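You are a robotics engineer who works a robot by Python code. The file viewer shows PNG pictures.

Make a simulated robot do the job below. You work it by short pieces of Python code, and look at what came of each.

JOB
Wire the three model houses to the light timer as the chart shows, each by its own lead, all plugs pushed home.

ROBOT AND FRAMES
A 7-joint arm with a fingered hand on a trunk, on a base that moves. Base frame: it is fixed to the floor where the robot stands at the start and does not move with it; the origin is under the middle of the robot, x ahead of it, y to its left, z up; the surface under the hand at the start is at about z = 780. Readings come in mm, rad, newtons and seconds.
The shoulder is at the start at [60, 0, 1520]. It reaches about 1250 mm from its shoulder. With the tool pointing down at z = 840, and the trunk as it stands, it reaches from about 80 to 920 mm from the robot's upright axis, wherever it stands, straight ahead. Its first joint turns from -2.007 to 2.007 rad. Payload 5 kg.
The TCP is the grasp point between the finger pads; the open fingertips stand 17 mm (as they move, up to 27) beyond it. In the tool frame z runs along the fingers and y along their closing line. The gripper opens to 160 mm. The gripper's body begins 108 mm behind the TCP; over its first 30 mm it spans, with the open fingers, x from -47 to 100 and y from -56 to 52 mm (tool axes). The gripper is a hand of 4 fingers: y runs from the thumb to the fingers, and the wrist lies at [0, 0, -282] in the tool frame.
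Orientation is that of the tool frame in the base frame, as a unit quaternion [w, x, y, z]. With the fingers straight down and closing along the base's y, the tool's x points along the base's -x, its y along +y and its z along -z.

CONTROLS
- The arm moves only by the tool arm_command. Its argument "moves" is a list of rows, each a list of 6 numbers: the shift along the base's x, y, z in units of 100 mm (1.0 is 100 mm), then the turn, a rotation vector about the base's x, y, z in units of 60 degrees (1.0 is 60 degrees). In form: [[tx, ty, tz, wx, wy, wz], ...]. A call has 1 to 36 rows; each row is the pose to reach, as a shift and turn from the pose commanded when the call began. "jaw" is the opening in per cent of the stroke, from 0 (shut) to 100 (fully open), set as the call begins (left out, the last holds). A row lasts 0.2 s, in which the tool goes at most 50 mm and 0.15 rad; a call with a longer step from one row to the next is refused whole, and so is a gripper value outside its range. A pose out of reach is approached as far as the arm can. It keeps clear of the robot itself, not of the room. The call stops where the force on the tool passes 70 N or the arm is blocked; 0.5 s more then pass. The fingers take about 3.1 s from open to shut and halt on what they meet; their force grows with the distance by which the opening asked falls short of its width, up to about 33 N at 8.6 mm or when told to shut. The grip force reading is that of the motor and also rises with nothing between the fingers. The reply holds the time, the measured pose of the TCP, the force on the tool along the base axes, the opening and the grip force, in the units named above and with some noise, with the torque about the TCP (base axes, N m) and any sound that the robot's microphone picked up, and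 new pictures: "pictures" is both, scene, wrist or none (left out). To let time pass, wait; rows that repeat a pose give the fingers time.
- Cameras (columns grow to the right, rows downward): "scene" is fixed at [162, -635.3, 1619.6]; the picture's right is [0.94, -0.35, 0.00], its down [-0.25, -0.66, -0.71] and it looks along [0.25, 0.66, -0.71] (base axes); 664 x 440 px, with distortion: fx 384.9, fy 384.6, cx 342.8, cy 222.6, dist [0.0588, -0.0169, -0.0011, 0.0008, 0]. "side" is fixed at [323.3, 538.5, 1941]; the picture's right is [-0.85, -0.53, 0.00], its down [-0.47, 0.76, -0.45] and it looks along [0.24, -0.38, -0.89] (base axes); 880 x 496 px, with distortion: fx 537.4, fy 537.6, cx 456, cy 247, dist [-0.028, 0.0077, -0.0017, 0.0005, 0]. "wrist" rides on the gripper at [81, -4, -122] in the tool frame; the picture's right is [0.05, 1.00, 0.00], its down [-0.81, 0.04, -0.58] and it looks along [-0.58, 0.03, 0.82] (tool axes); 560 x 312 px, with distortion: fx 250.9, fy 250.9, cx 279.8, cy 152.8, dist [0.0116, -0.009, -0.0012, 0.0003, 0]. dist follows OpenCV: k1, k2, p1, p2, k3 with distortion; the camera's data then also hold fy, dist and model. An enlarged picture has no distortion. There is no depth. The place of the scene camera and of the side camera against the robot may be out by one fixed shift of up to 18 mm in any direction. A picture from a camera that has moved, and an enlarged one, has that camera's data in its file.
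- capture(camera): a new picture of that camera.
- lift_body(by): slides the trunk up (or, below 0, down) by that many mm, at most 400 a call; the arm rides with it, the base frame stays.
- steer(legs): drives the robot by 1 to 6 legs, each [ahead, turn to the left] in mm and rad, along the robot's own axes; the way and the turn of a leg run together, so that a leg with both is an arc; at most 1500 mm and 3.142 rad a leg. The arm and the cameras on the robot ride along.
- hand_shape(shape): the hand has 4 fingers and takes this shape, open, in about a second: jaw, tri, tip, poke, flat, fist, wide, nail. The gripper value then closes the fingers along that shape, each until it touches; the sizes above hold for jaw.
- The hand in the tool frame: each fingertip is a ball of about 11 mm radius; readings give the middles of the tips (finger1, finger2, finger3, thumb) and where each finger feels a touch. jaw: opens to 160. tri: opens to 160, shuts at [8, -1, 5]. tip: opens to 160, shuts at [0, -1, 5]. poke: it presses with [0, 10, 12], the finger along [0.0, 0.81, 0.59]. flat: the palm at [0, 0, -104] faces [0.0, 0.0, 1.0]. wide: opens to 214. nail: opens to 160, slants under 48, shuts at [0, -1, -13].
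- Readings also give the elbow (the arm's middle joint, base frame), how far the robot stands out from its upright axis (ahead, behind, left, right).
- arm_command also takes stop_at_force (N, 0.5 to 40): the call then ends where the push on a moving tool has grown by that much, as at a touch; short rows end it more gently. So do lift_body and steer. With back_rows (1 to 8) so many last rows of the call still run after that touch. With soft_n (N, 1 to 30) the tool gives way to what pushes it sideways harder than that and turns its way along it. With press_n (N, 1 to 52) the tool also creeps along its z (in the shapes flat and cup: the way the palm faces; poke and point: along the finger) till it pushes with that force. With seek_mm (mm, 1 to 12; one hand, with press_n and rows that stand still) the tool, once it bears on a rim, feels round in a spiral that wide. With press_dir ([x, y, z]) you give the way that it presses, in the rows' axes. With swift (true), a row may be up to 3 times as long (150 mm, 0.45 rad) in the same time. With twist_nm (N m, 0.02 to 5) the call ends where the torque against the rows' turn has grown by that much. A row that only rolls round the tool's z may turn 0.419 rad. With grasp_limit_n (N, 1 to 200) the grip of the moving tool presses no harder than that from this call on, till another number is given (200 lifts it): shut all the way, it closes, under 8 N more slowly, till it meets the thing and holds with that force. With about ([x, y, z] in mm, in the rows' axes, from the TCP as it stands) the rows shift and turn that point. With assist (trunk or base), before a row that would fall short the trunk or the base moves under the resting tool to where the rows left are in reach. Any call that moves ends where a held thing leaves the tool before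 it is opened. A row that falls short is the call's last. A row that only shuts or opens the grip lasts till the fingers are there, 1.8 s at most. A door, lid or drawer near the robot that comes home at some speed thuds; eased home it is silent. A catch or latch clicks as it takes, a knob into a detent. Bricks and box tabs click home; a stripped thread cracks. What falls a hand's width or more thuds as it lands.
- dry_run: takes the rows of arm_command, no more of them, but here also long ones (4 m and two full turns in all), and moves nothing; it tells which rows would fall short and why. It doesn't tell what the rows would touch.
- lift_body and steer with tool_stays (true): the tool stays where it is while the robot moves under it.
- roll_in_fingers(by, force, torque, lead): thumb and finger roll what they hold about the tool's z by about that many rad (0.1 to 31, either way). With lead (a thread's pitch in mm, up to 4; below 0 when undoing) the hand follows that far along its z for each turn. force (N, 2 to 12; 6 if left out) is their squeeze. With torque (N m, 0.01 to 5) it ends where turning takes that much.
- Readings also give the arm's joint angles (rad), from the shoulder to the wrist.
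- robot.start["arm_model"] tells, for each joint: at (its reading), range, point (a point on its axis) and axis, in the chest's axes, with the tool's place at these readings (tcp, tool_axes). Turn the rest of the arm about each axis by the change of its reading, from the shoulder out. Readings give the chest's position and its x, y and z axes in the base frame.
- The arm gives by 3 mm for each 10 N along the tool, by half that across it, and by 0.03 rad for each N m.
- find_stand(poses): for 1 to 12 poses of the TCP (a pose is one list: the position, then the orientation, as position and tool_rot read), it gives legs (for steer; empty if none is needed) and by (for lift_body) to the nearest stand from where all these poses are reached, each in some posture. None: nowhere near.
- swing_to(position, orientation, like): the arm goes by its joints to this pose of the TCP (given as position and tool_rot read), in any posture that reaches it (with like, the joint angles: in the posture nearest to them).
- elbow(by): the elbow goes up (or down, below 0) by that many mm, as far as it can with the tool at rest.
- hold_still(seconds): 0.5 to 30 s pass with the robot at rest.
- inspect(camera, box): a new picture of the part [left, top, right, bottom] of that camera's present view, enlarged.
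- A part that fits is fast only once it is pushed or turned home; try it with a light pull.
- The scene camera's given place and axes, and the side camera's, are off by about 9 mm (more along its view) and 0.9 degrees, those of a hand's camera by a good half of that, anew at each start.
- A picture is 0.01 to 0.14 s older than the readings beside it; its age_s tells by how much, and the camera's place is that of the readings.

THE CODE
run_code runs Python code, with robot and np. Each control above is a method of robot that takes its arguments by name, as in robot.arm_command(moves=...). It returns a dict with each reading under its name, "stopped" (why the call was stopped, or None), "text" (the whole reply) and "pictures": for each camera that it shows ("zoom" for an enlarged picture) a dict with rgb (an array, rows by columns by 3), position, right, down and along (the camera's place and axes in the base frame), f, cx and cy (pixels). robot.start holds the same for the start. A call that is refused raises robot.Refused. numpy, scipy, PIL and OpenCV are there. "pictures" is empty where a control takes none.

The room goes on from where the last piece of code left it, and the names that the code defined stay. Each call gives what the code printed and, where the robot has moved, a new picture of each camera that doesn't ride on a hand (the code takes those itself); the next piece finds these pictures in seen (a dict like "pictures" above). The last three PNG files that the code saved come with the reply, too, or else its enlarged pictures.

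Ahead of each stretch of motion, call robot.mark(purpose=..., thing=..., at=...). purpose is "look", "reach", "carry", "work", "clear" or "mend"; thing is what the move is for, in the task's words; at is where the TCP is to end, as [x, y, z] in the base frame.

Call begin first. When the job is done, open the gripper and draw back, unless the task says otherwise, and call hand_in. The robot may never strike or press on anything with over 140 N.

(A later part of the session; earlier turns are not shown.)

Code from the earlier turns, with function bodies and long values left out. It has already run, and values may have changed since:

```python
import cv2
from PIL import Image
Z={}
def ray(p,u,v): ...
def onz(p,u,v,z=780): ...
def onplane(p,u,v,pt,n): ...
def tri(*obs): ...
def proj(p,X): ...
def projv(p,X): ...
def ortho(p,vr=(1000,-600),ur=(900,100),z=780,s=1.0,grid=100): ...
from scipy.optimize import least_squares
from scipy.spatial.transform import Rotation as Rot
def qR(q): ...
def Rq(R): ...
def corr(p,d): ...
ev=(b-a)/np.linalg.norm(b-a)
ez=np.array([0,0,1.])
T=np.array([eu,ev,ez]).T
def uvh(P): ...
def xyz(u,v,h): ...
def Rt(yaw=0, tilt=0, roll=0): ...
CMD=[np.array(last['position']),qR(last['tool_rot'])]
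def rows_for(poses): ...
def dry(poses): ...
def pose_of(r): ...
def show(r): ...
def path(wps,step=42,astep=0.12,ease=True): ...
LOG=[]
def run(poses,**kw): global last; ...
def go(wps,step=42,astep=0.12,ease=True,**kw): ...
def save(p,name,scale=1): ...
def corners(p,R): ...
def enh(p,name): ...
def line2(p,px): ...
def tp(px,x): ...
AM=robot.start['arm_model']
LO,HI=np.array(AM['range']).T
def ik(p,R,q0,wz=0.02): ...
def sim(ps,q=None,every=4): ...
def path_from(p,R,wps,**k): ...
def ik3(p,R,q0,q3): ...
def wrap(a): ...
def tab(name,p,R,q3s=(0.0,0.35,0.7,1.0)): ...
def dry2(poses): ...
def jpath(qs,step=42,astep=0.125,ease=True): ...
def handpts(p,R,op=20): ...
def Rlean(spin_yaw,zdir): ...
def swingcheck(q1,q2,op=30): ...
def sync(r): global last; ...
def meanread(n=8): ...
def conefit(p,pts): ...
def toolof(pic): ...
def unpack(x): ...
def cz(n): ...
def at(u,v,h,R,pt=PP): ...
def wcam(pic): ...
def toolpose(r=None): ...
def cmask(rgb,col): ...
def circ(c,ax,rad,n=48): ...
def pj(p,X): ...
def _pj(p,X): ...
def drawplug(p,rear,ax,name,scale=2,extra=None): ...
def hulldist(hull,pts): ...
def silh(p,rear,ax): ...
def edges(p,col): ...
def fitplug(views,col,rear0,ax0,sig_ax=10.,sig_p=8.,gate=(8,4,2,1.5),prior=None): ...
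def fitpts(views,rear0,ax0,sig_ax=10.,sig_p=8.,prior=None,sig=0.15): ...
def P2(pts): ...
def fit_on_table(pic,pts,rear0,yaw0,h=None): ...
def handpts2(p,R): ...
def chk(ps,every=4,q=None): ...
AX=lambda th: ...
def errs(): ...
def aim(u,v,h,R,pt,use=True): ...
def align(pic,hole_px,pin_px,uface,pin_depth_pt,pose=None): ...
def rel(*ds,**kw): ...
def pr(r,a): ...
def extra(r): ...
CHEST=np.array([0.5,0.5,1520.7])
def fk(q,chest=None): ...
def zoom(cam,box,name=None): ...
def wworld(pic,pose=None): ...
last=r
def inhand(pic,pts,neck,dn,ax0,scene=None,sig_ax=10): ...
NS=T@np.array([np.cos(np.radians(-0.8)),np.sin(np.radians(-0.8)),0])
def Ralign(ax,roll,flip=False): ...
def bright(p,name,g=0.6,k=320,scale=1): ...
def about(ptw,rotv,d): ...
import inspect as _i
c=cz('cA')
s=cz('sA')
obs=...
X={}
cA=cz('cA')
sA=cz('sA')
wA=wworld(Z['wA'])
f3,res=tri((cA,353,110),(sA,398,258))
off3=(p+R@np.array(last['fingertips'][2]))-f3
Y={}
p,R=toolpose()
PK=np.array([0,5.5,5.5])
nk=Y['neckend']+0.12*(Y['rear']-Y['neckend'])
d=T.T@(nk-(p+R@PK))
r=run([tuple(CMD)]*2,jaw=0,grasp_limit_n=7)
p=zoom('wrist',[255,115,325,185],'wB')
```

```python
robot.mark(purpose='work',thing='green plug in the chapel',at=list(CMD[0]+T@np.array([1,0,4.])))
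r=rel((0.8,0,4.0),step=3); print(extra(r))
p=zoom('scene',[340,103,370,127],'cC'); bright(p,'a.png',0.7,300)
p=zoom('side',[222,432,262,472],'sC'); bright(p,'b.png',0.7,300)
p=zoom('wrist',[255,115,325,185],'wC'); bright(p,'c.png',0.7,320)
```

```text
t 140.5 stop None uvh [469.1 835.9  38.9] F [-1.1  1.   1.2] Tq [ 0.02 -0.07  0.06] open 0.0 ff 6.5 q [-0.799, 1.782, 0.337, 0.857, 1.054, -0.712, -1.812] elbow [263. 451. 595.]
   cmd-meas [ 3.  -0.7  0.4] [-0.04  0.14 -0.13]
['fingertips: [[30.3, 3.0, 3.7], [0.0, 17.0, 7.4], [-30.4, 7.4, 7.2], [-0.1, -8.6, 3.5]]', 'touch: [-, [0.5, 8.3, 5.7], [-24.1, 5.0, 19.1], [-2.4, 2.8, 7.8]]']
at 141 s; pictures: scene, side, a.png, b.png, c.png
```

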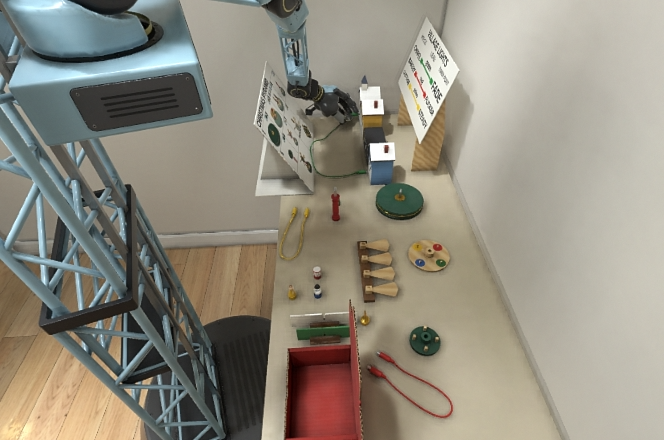

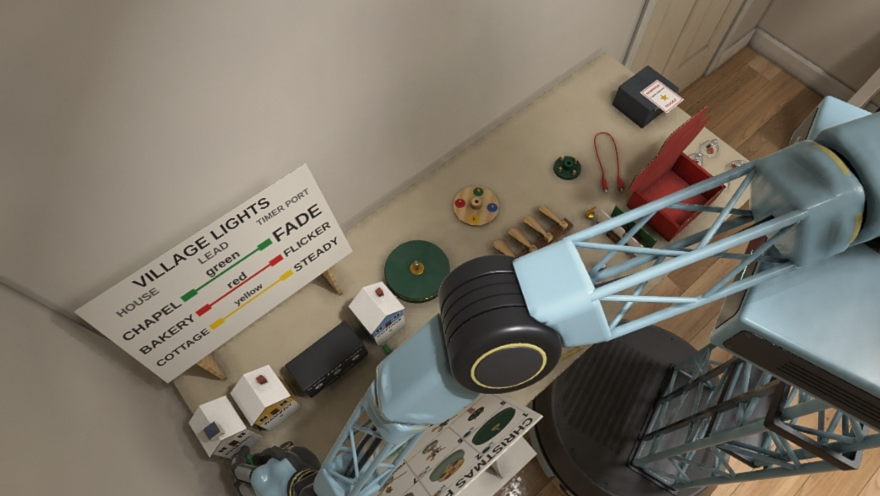

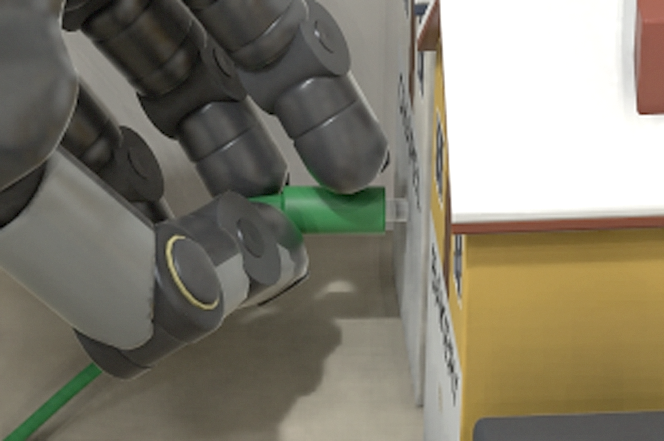

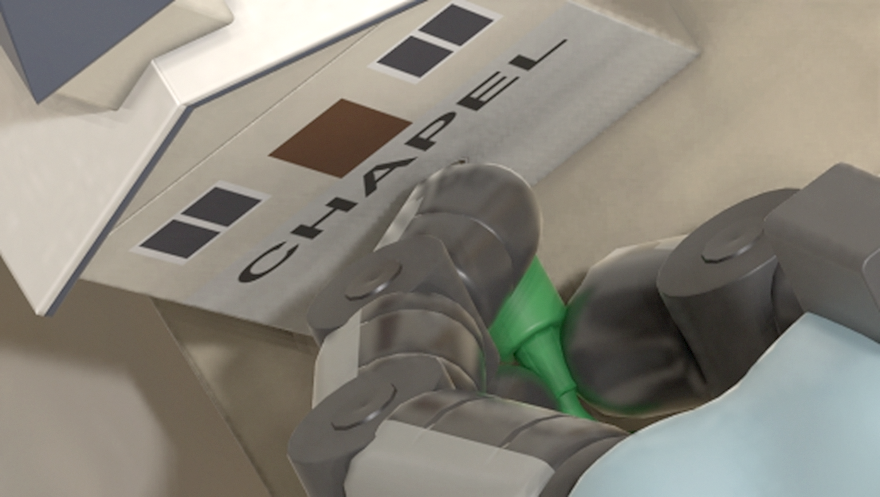

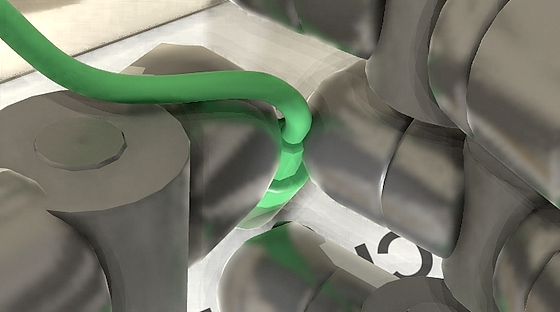

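```python
cC=cz('cC'); sC=cz('sC')
def overlay(p,name,segs,g=0.7,k=300,scale=1.5):
    im=np.clip((p['rgb']/255.)**g*k,0,255).astype(np.uint8); im=cv2.resize(im,None,fx=scale,fy=scale,interpolation=cv2.INTER_CUBIC)
    for a,b,col in segs:
        cv2.line(im,tuple(int(round(x*scale)) for x in a),tuple(int(round(x*scale)) for x in b),col,1,cv2.LINE_AA)
    Image.fromarray(im).save(name)
Hh,_=tri((cC,404,211),(sC,448,177))
for pic,nm,hp_ in ((cC,'a.png',(404,210)),(sC,'b.png',(448,177))):
    o=np.array(hp_)-pj(pic,Hh)
    segs=[(pj(pic,Hh)+o,pj(pic,Hh-NS*50)+o,(255,0,0))]
    for dd_ in (5.5,31.5,41.5):
        q_=pj(pic,Hh-NS*dd_)+o; print(nm,dd_,q_.round(0)); segs.append((q_-[0,4],q_+[0,4],(255,0,255))); segs.append((q_-[4,0],q_+[4,0],(255,0,255)))
    overlay(pic,nm,segs)
```

```text
a.png 5.5 [383. 211.]
a.png 31.5 [281. 215.]
a.png 41.5 [242. 216.]
b.png 5.5 [465. 204.]
b.png 31.5 [547. 335.]
b.png 41.5 [579. 386.]
at 141 s; pictures: a.png, b.png
```

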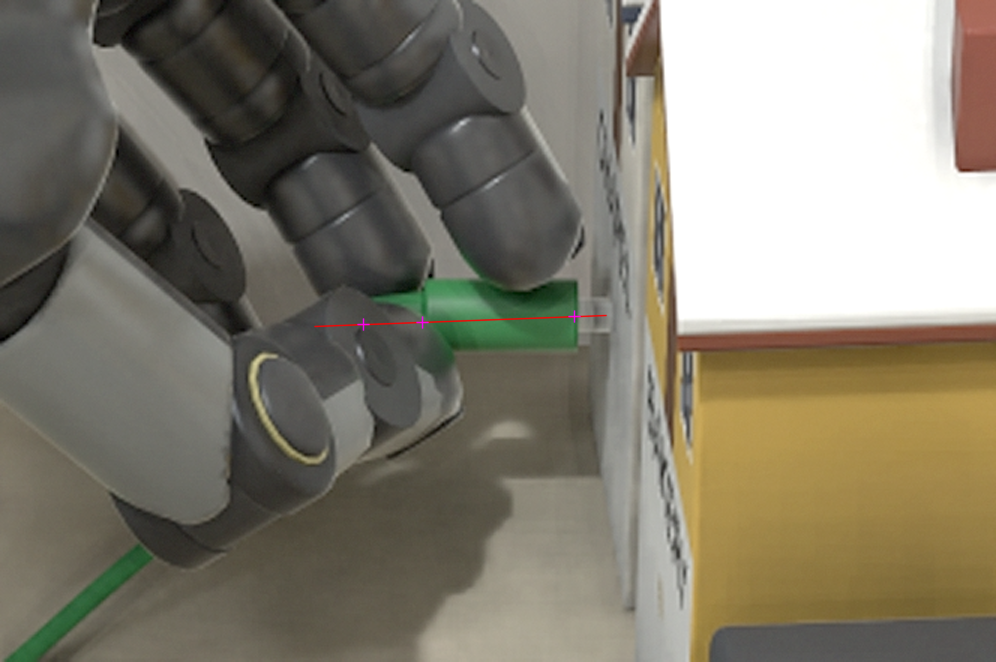

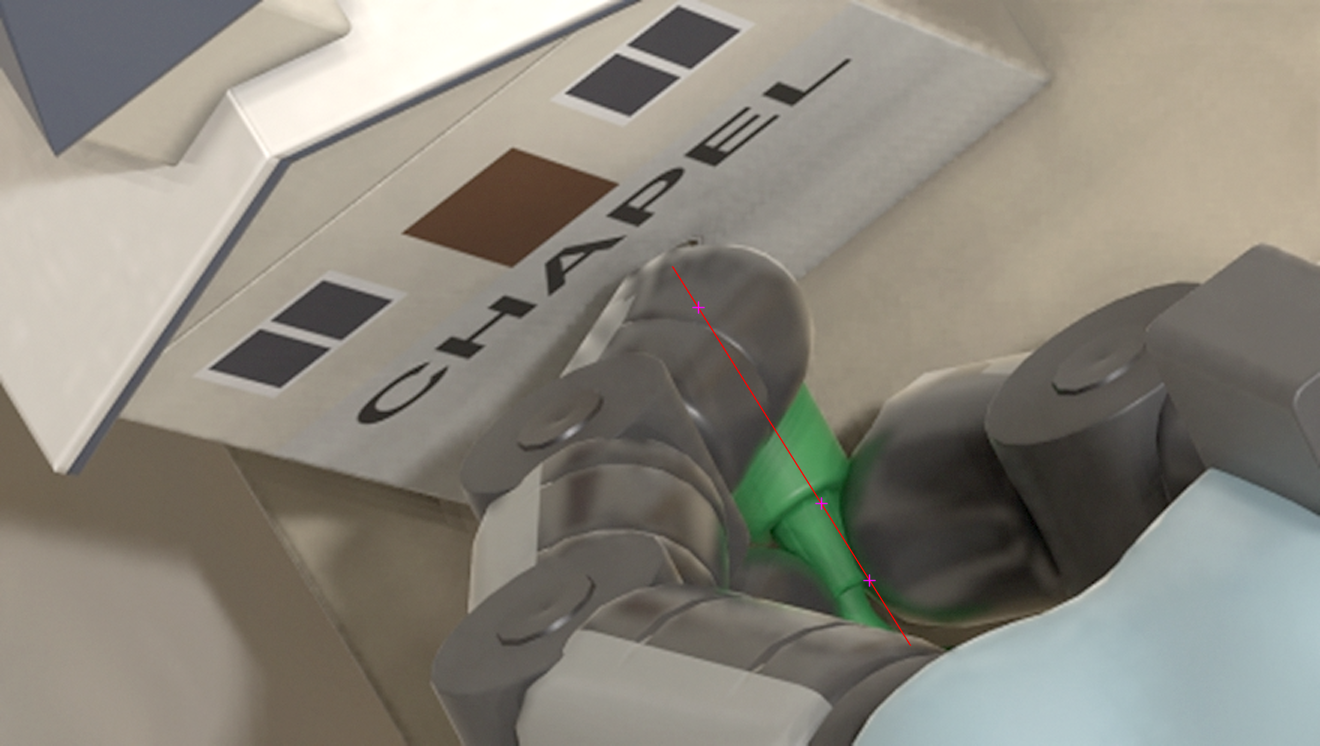

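```python
pw=CMD[0]+CMD[1]@PK
ay=T.T@CMD[1][:,1]
p1,R1=about(pw,-3.5*ay,(1.0,-2.8,0))
print(Rot.from_matrix(T.T@R1@np.array([[-1,0,0],[0,1,0],[0,0,-1.]])).as_euler('ZXY',degrees=True))
robot.mark(purpose='work',thing='green plug in the chapel',at=list(p1+NS*8))
r=go([(p1,R1),(p1+NS*5,R1)],step=2.5,astep=0.03,ease=False,grasp_limit_n=14); print(extra(r))
def look3(tag):
    p=zoom('scene',[340,103,370,127],'c'+tag); bright(p,'a.png',0.7,300)
    p=zoom('side',[222,432,262,472],'s'+tag); bright(p,'b.png',0.7,300)
    p=zoom('wrist',[255,115,325,185],'w'+tag); bright(p,'c.png',0.7,320)
look3('D')
```

```text
[  4.38  24.37 -45.75]
t 141.6 stop None uvh [469.5 835.1  37.4] F [-3.3  0.  -0.5] Tq [-0.02  0.02 -0.01] open 0.0 ff 14.0 q [-0.806, 1.791, 0.335, 0.843, 1.059, -0.73, -1.812] elbow [256. 453. 590.]
   cmd-meas [ 8.3 -2.6  1.7] [-0.25 -2.02 -1.07]
['fingertips: [[30.4, -0.7, 3.1], [0.0, 18.0, 7.3], [-29.8, -1.3, 3.7], [0.2, -6.2, 3.1]]', 'touch: [-, [-0.7, 10.2, 5.6], -, [-1.4, 3.0, 5.9]]', "out of reach, approached as far as the arm can: row 3 (row 3: the arm would meet the robot's body; short by 3.0 mm and 0.035 rad)"]
at 142 s; pictures: scene, side, a.png, b.png, c.png
```

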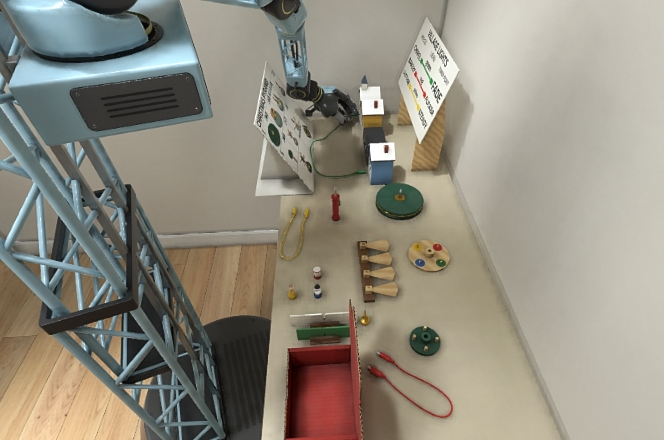

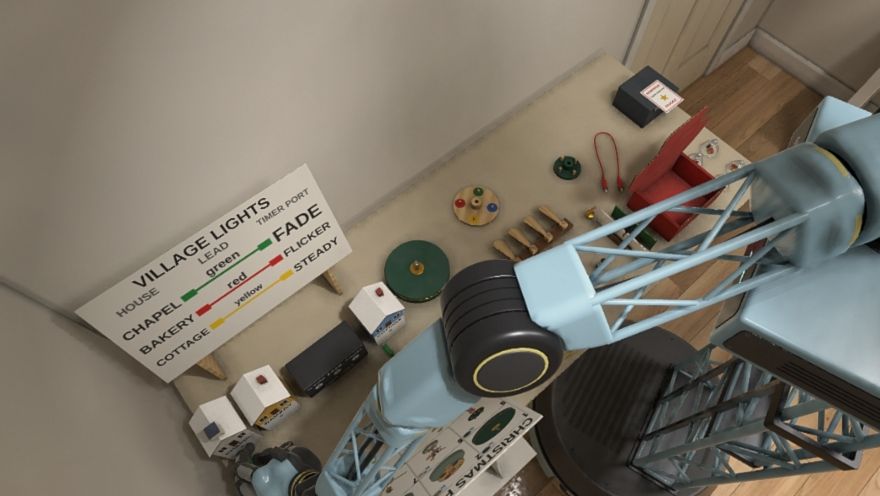

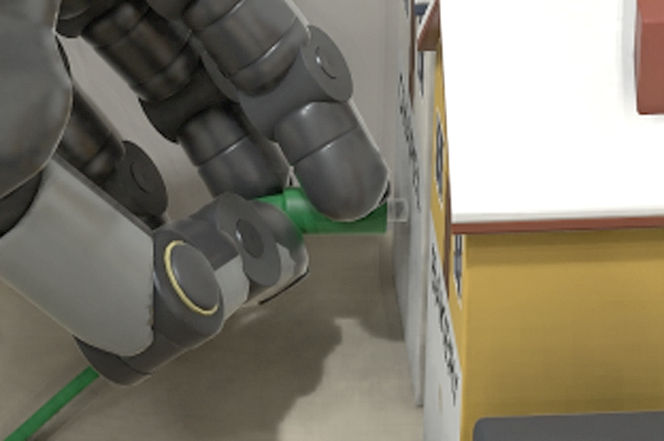

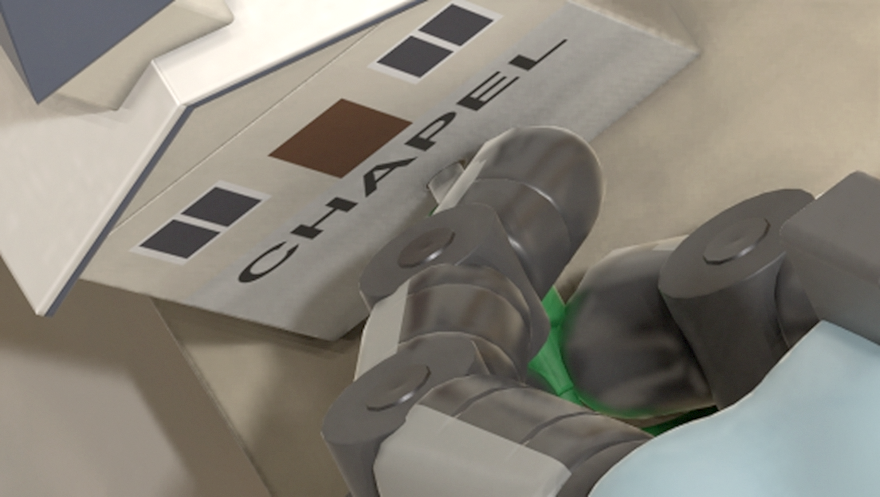

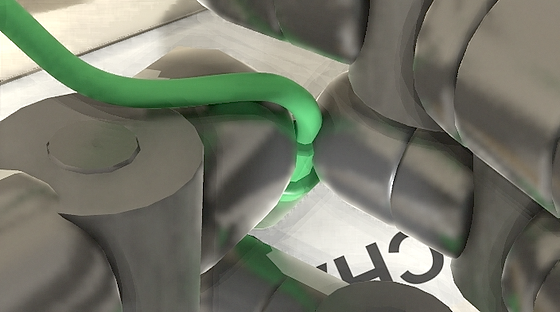

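```python
p,R=toolpose(); CMD[:]=[p+NS*1.5,R]
print(uvh(p).round(1),Rot.from_matrix(T.T@R@np.array([[-1,0,0],[0,1,0],[0,0,-1.]])).as_euler('ZXY',degrees=True))
def dr(poses):
    r=robot.dry_run(moves=rows_for(poses)); return r['text']
print(dr([(CMD[0]+NS*k,CMD[1]) for k in (5,10,15,20,25)]))
for rv in ((0,-4,0),(5,-4,0),(-5,-4,0),(0,-4,5),(0,-4,-5),(10,-6,0),(-10,-6,0)):
    print(rv,dr([about(CMD[0],rv,(5,0,0))])[:300])
for j in AM['joints'] if 'joints' in AM else AM: print(j)
```

```text
[470.4 835.7  38.4] [  4.47  24.23 -43.55]
would fall short: row 3, 4, 5 (row 3: the arm would meet the robot's body; short by 4.0 mm and 0.0 rad; the last pose is in reach with the trunk moved by -50.0 mm; with assist the robot looks for a place from which the rows are in reach)
fingertips at the last pose, as now bent (base frame): [[704.0, 662.0, 796.0], [730.0, 666.0, 820.0], [744.0, 635.0, 833.0], [722.0, 644.0, 813.0]]
(0, -4, 0) would fall short: row 1 (row 1: the arm would meet the robot's body; short by 5.0 mm and 0.07 rad; the last pose is in reach with the trunk moved by -50.0 mm; with assist the robot looks for a place from which the rows are in reach)
fingertips at the last pose, as now bent (base frame): [[687.0, 668
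(5, -4, 0) would fall short: row 1 (row 1: the arm would meet the robot's body; short by 5.0 mm and 0.105 rad; the last pose is in reach with the trunk moved by -50.0 mm; with assist the robot looks for a place from which the rows are in reach)
fingertips at the last pose, as now bent (base frame): [[687.0, 67
(-5, -4, 0) would fall short: row 1 (row 1: the arm would meet the robot's body; short by 5.0 mm and 0.105 rad; the last pose is in reach with the trunk moved by -100.0 mm; with assist the robot looks for a place from which the rows are in reach)
fingertips at the last pose, as now bent (base frame): [[686.0, 6
(0, -4, 5) every row is in reach
fingertips at the last pose, as now bent (base frame): [[686.0, 667.0, 795.0], [710.0, 673.0, 820.0], [725.0, 644.0, 835.0], [704.0, 650.0, 813.0]]
(0, -4, -5) would fall short: row 1 (row 1: the arm would meet the robot's body; short by 5.0 mm and 0.105 rad; the last pose is in reach with the trunk moved by -100.0 mm; with assist the robot looks for a place from which the rows are in reach)
fingertips at the last pose, as now bent (base frame): [[688.0, 6
(10, -6, 0) would fall short: row 1 (row 1: the arm would meet the robot's body; short by 5.0 mm and 0.192 rad; the last pose is in reach with the trunk moved by -50.0 mm; with assist the robot looks for a place from which the rows are in reach)
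fingertips at the last pose, as now bent (base frame): [[689.0, 67
(-10, -6, 0) would fall short: row 1 (row 1: the arm would meet the robot's body; short by 5.0 mm and 0.209 rad; the last pose is in reach with the trunk moved by -100.0 mm; with assist the robot looks for a place from which the rows are in reach)
fingertips at the last pose, as now bent (base frame): [[686.0, 6
at
range
point
axis
slides
tcp
tool_axes
at 142 s; pictures: scene, side
```

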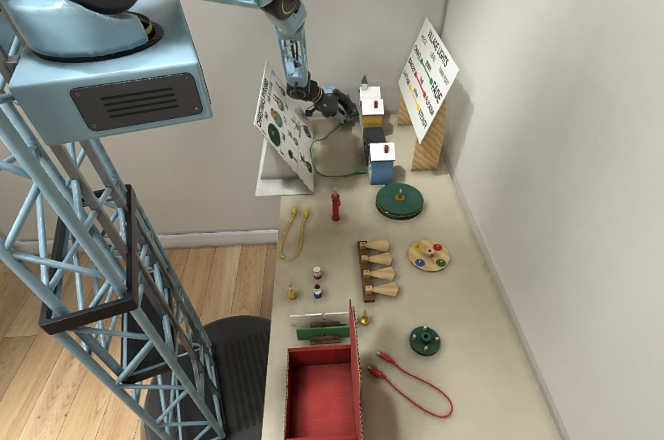

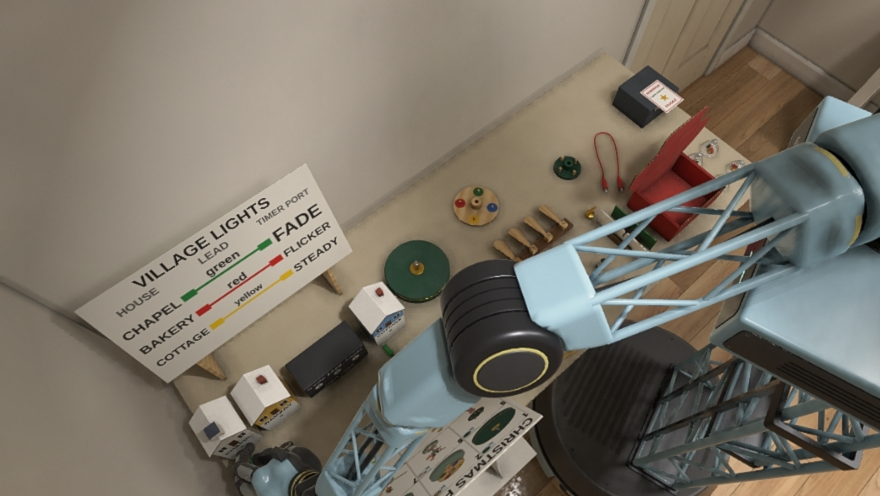

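```python
print(LO.round(2),HI.round(2)); print(np.round(AM['axis'],2)); print(np.round(AM['point'],0)); print(np.round(AM['at'],2))
q0=np.array(last['joint angles']); p,R=toolpose()
def ik_q3(p,R,q0,q3,chest=None):
    def f(q):
        a,b,pts=fk(q) if chest is None else fk(q,chest)
        return np.r_[(a-p)/10,Rot.from_matrix(b@R.T).as_rotvec()*30,(q[2]-q3)*30]
    s=least_squares(f,q0); return s.x
for q3 in (-0.2,0,0.2,0.335,0.5,0.7,0.9):
    q=ik_q3(p,R,q0,q3); print(q.round(2),uvh(fk(q)[2][3]).round(0))
ch=np.array(last['chest position'])
for dz in (-50,-100,-150):
    q=ik_q3(p,R,q0,0.335,ch+[0,0,dz]); print(dz,q.round(2),uvh(fk(q,ch+[0,0,dz])[2][3]).round(0))
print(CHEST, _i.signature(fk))
```

```text
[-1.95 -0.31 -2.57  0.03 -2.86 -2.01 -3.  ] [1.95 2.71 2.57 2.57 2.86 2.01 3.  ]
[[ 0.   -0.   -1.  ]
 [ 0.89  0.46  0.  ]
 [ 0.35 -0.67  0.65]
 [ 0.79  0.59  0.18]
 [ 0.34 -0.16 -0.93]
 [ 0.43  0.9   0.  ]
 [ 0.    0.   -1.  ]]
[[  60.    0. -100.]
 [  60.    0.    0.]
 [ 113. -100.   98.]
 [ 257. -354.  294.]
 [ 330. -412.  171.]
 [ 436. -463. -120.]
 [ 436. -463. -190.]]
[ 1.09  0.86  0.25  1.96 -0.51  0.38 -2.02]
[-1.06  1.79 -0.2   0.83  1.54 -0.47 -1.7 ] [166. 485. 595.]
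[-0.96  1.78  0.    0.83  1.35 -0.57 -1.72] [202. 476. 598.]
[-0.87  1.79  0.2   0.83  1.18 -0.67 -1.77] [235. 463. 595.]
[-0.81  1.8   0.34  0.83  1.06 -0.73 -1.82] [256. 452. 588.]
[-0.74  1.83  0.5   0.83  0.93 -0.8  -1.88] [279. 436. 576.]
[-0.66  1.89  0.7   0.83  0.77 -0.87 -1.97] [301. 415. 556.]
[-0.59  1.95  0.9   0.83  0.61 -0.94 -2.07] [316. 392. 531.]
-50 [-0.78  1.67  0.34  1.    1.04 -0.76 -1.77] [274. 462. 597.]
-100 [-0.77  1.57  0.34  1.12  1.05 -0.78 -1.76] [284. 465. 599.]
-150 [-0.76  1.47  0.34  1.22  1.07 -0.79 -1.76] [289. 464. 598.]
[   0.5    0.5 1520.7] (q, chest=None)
at 142 s; pictures: none, as the robot has not moved
```

```python
robot.mark(purpose='work',thing='green plug in the chapel',at=list(CMD[0]))
r=robot.lift_body(by=-80,tool_stays=True,stop_at_force=12); sync(r); print(extra(r), r['chest position'])
CHEST[:]=r['chest position']
look3('E')
p,R=toolpose(); CMD[:]=[p,R]
print(uvh(p).round(1),Rot.from_matrix(T.T@R@np.array([[-1,0,0],[0,1,0],[0,0,-1.]])).as_euler('ZXY',degrees=True))
print(dr([about(CMD[0],(0,-4,0),(k,0,0)) for k in (5,15,30)]))
```

```text
t 147.4 stop None uvh [469.7 834.5  39.8] F [-3.  -1.1 -0.1] Tq [-0.02  0.02 -0.01] open 0.0 ff 14.3 q [-0.775, 1.611, 0.337, 1.075, 1.042, -0.775, -1.761] elbow [280. 463. 601.]
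['fingertips: [[30.6, -0.5, 4.1], [0.0, 18.8, 8.1], [-29.8, -1.3, 3.7], [0.0, -5.2, 3.7]]', 'touch: [-, [-0.2, 11.0, 7.0], -, [-0.8, 4.5, 6.5]]'] [1.3, 0.5, 1437.9]
[470.6 835.3  39.7] [  4.51  24.25 -43.56]
every row is in reach
fingertips at the last pose, as now bent (base frame): [[711.0, 661.0, 794.0], [736.0, 666.0, 820.0], [747.0, 635.0, 834.0], [728.0, 644.0, 813.0]]
at 147 s; pictures: scene, side, a.png, b.png, c.png
```

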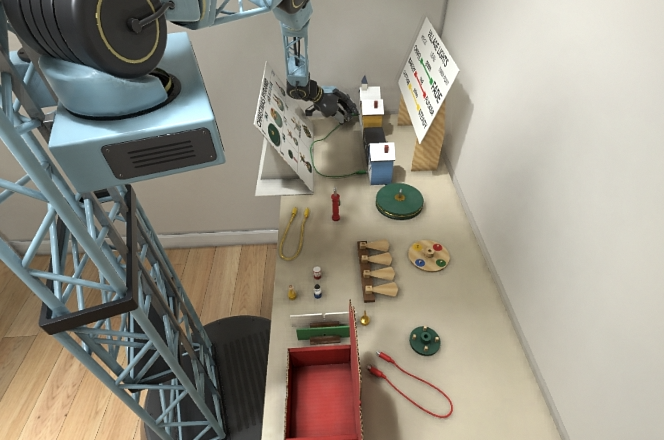

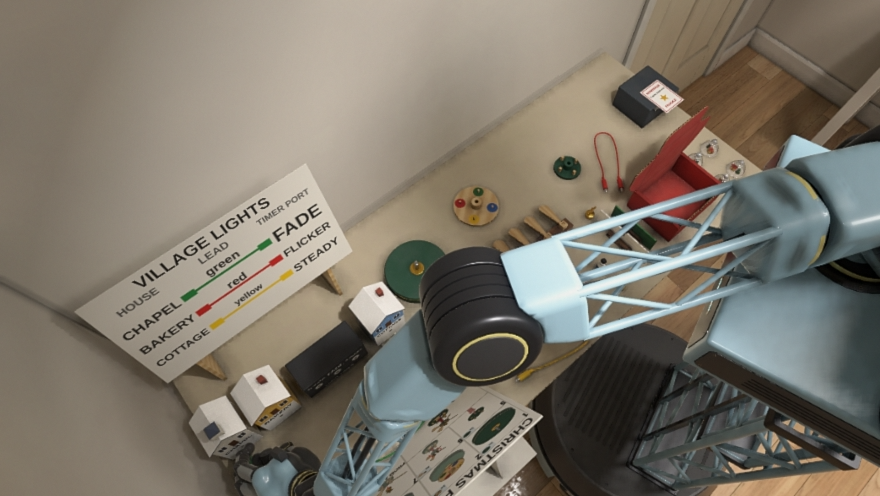

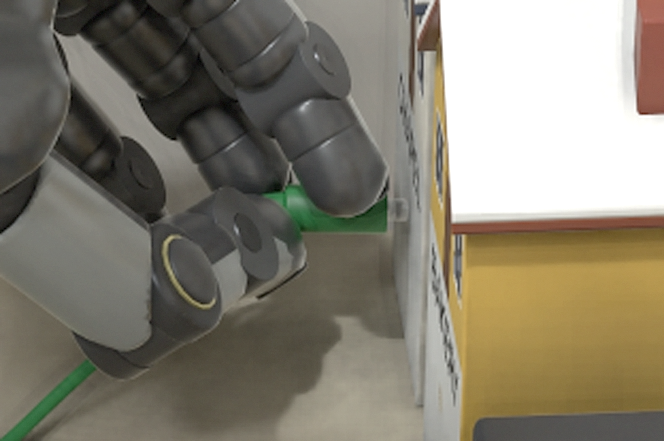

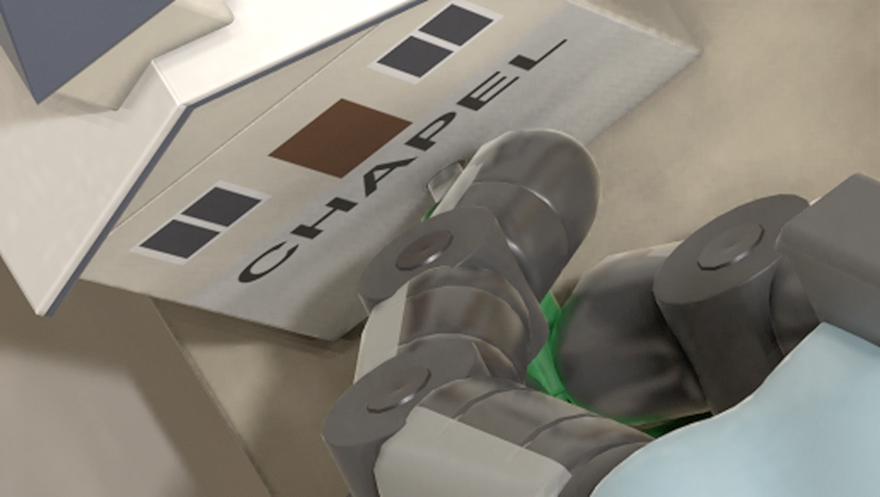

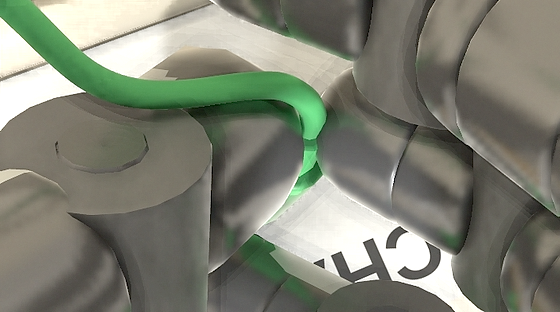

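```python
PK=np.array([0,7.5,6.0])
pw=CMD[0]+CMD[1]@PK
ay=T.T@CMD[1][:,1]
p1,R1=about(pw,-3.0*ay,(0.3,-4.6,-0.7))
robot.mark(purpose='work',thing='green plug in the chapel',at=list(p1+NS*8))
r=go([(p1,R1),(p1+NS*4,R1)],step=2.5,astep=0.03,ease=False); print(extra(r))
look3('F')
```

```text
t 148.6 stop None uvh [469.3 831.1  38.3] F [-7.6  0.7  0.2] Tq [0.01 0.   0.1 ] open 0.0 ff 13.6 q [-0.791, 1.623, 0.321, 1.073, 1.019, -0.815, -1.719] elbow [272. 465. 593.]
   cmd-meas [ 5.4 -0.4  0.5] [-0.53 -0.26 -0.46]
['fingertips: [[30.1, -1.2, 3.9], [-0.1, 19.9, 7.6], [-30.6, -2.5, 4.4], [0.9, -3.8, 3.0]]', 'touch: [-, [-0.6, 12.1, 7.3], -, [1.1, 5.5, 5.7]]']
at 149 s; pictures: scene, side, a.png, b.png, c.png
```

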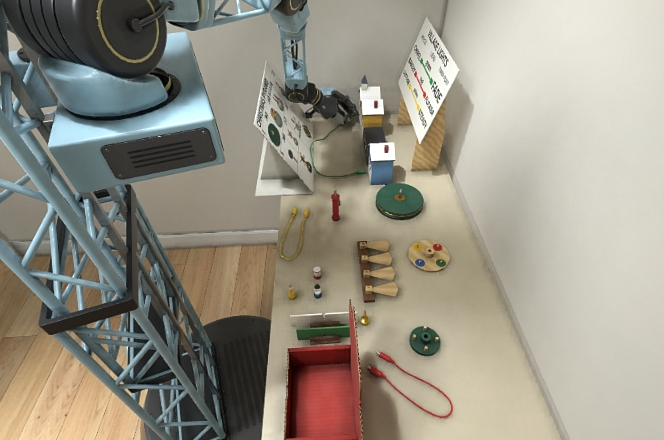

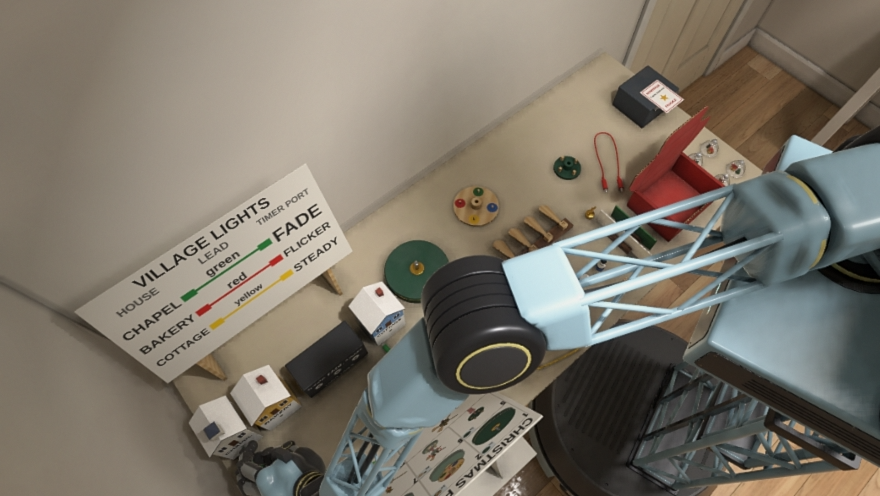

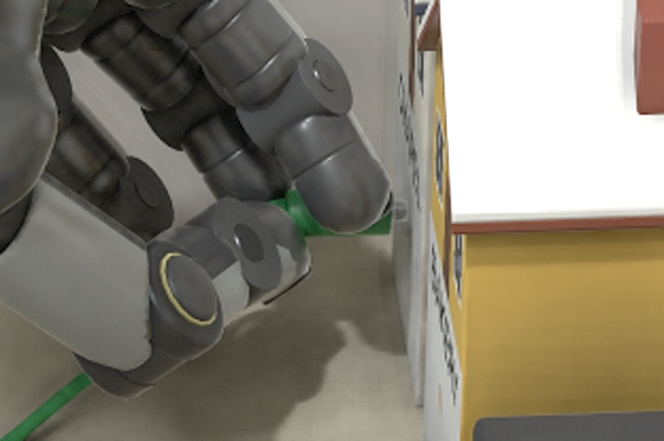

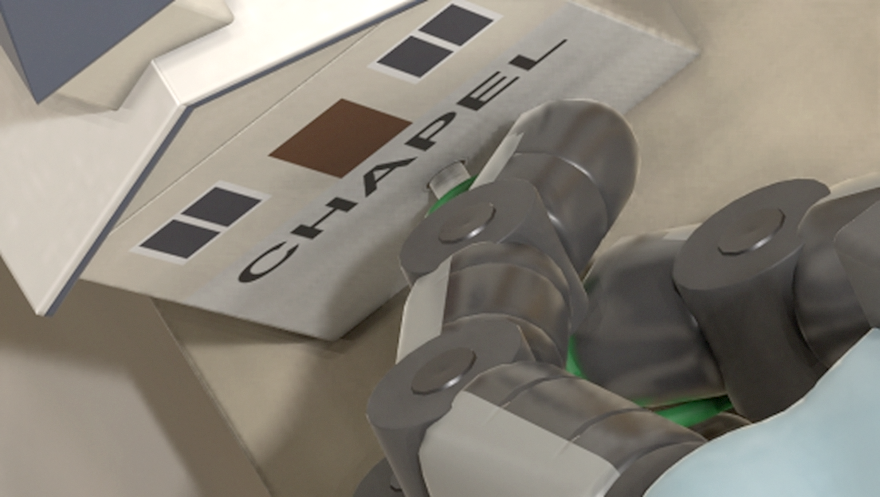

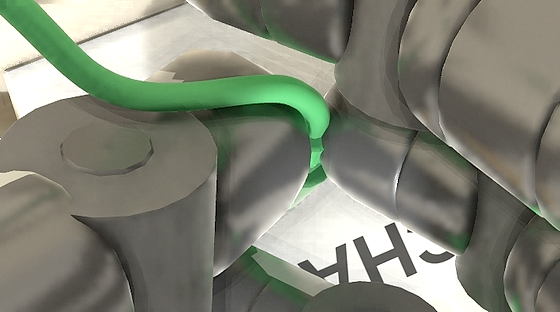

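```python
robot.mark(purpose='work',thing='green plug in the chapel',at=list(CMD[0]+NS*10))
r=go([(CMD[0]+NS*11-ev*0.8,CMD[1])],step=2.0,ease=False,grasp_limit_n=24); print(extra(r))
look3('G')
```

```text
t 150.0 stop None uvh [477.  830.8  38.2] F [-15.    0.8   1.6] Tq [0.01 0.03 0.19] open 0.0 ff 24.5 q [-0.784, 1.623, 0.318, 1.07, 1.014, -0.803, -1.721] elbow [278. 464. 592.]
   cmd-meas [ 8.6 -1.1  0.6] [-0.56 -0.45 -0.77]
['fingertips: [[29.7, -5.1, 0.3], [-0.2, 22.3, 7.2], [-29.5, -8.0, 1.1], [0.3, 0.4, 1.5]]', 'touch: [[37.8, -9.8, 12.3], [0.4, 15.2, 7.0], [-36.8, -11.2, 13.3], [-0.3, 8.9, 5.2]]', 'heard: snap']
at 150 s; pictures: scene, side, a.png, b.png, c.png
```

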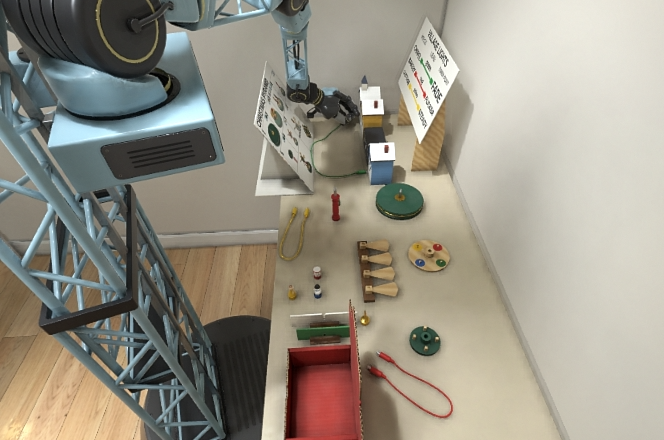

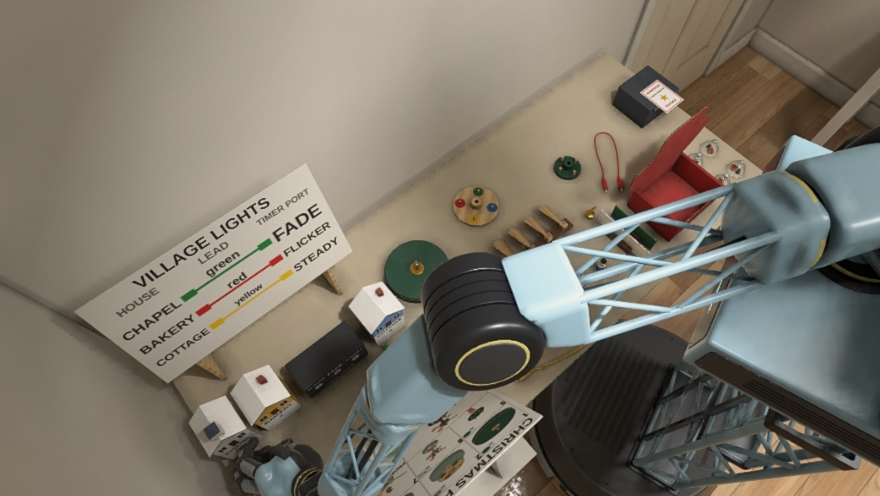

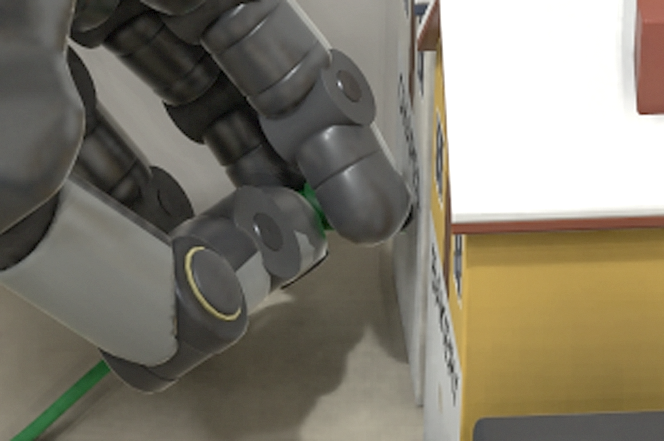

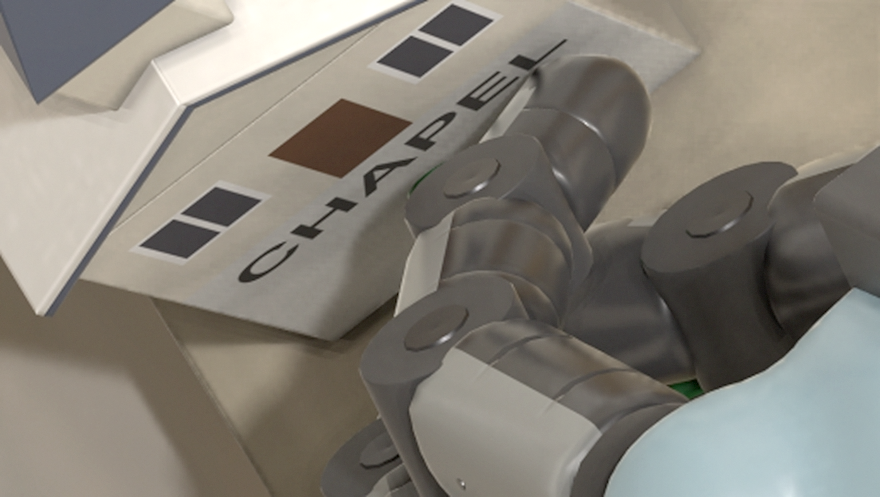

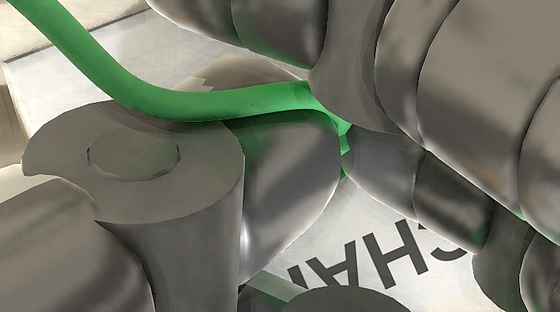

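```python
robot.mark(purpose='work',thing='green plug in the chapel (light pull)',at=list(CMD[0]-NS*11))
r=go([(CMD[0]-NS*11.2+ez*0.5,CMD[1])],step=5.0,ease=False,grasp_limit_n=14); print(extra(r))
look3('H')
print(list(Z.keys()))
```

```text
t 151.0 stop None uvh [474.4 829.8  37.7] F [2.2 1.2 1.2] Tq [-0.03  0.    0.  ] open 0.0 ff 10.9 q [-0.791, 1.625, 0.319, 1.07, 1.021, -0.819, -1.719] elbow [273. 464. 592.]
   cmd-meas [0.1 0.1 1.6] [-0.38  0.07 -0.35]
['fingertips: [[30.0, -2.9, 3.6], [-0.1, 21.6, 8.1], [-30.1, -3.4, 2.4], [0.9, -1.1, 0.9]]', 'touch: [-, [-1.8, 13.4, 8.5], -, [0.6, 9.0, 5.6]]']
['s_timer', 's_houses', 'c_h', 's_leads', 's_y', 's_g', 's_yp', 'c_stand', 'c_hand', 's_floor', 'c_floor', 's_mid', 'c_mid', 'w_mid', 'c_mid2', 's_mid2', 's_tips', 'c_tips', 'w1', 'c_hand1', 'w1z', 'w2', 'w3', 'w4', 'c_st2', 's_st2', 'c_st3', 'w5', 'c_st4', 'c_hand2', 's_wall', 'c_wall', 'c_wall2', 'wg1', 'wg1z', 'wg1t', 'ww3', 'wg2t', 's_g2', 'wg3t', 'wg4t', 'wn1', 'c_n1', 's_n1', 'wn2', 'wn3', 'wn4', 'wn5', 'wn6', 'wn7', 's_g3', 'c_g3', 'wn8', 'wn9', 'c_b', 's_b', 'wf0', 'wf1', 's_y6', 'wf2', 'c_pin', 'wf3', 's_h', 'c_h3', 'wf4', 'c_pin2', 's_pin2', 'wf5', 'wf6', 'wf7', 's_pin3', 'wf8', 'wf9', 'wf10', 'wf11', 'wj1', 'c_j1', 'wj2', 'c_j2', 'wj3', 'wj4', 'wj5', 'wj6', 'c_st5', 'wc1', 'c_c1', 's_c1', 'c_c2', 's_c2', 'wc2', 'c_c3', 's_c3', 'c_st6', 'c_c4', 's_c4', 'c_c5', 's_c5', 'wc3', 'cA', 'sA', 'wA', 'cB', 'sB', 'wB', 'cC', 'sC', 'wC', 'cD', 'sD', 'wD', 'cE', 'sE', 'wE', 'cF', 'sF', 'wF', 'cG', 'sG', 'wG', 'cH', 'sH', 'wH']
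at 151 s; pictures: scene, side, a.png, b.png, c.png
```

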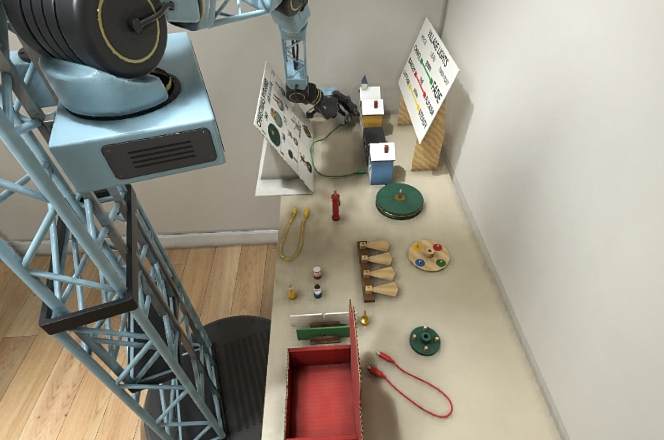

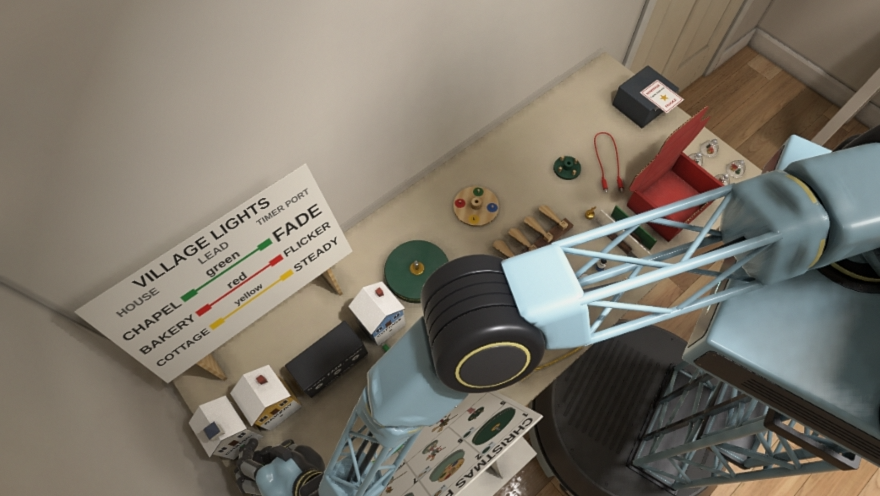

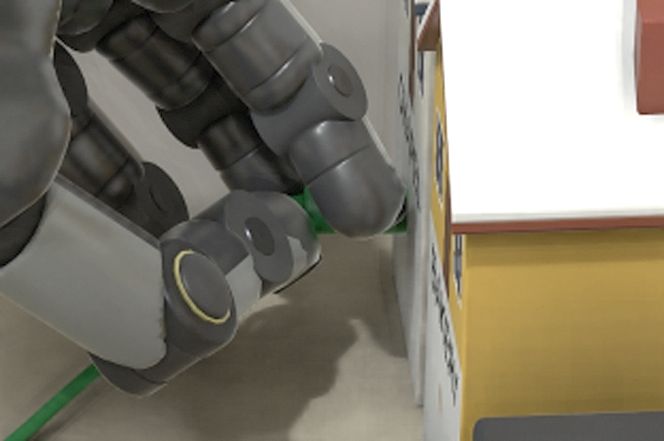

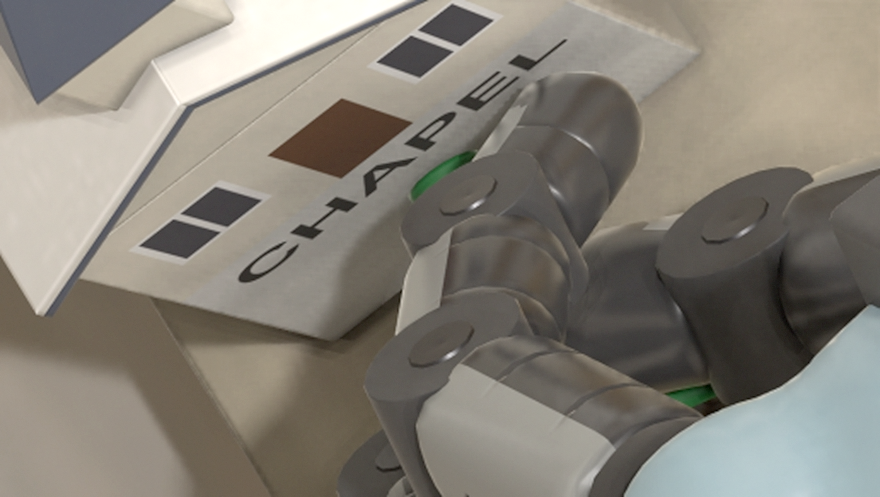

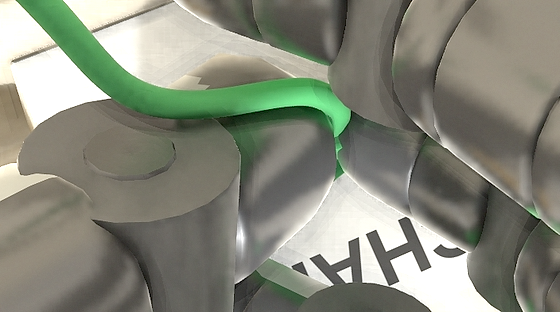

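```python
def montage(names,out,cols=2,w=660,g=0.7,k=310):
    ims=[]
    for n in names:
        im=np.clip((Z[n]['rgb']/255.)**g*k,0,255).astype(np.uint8); im=cv2.resize(im,(w,int(w*0.56)),interpolation=cv2.INTER_CUBIC) if n[0]!='c' else cv2.resize(im,(w,int(w*0.56)))
        cv2.putText(im,n,(5,20),cv2.FONT_HERSHEY_SIMPLEX,0.7,(255,255,0),2); ims.append(im)
    while len(ims)%cols: ims.append(ims[0]*0)
    Image.fromarray(np.vstack([np.hstack(ims[i:i+cols]) for i in range(0,len(ims),cols)])).save(out)
montage(['wn2','wn3','wn4','wn5','wn6','wn7'],'a.png')
montage(['wn8','wn9','c_b','s_b','c_pin','c_pin2'],'b.png')
montage(['wf4','wf5','wf6','wf7','wf8','wf9'],'c.png')
```

```text
at 151 s; pictures: a.png, b.png, c.png
```

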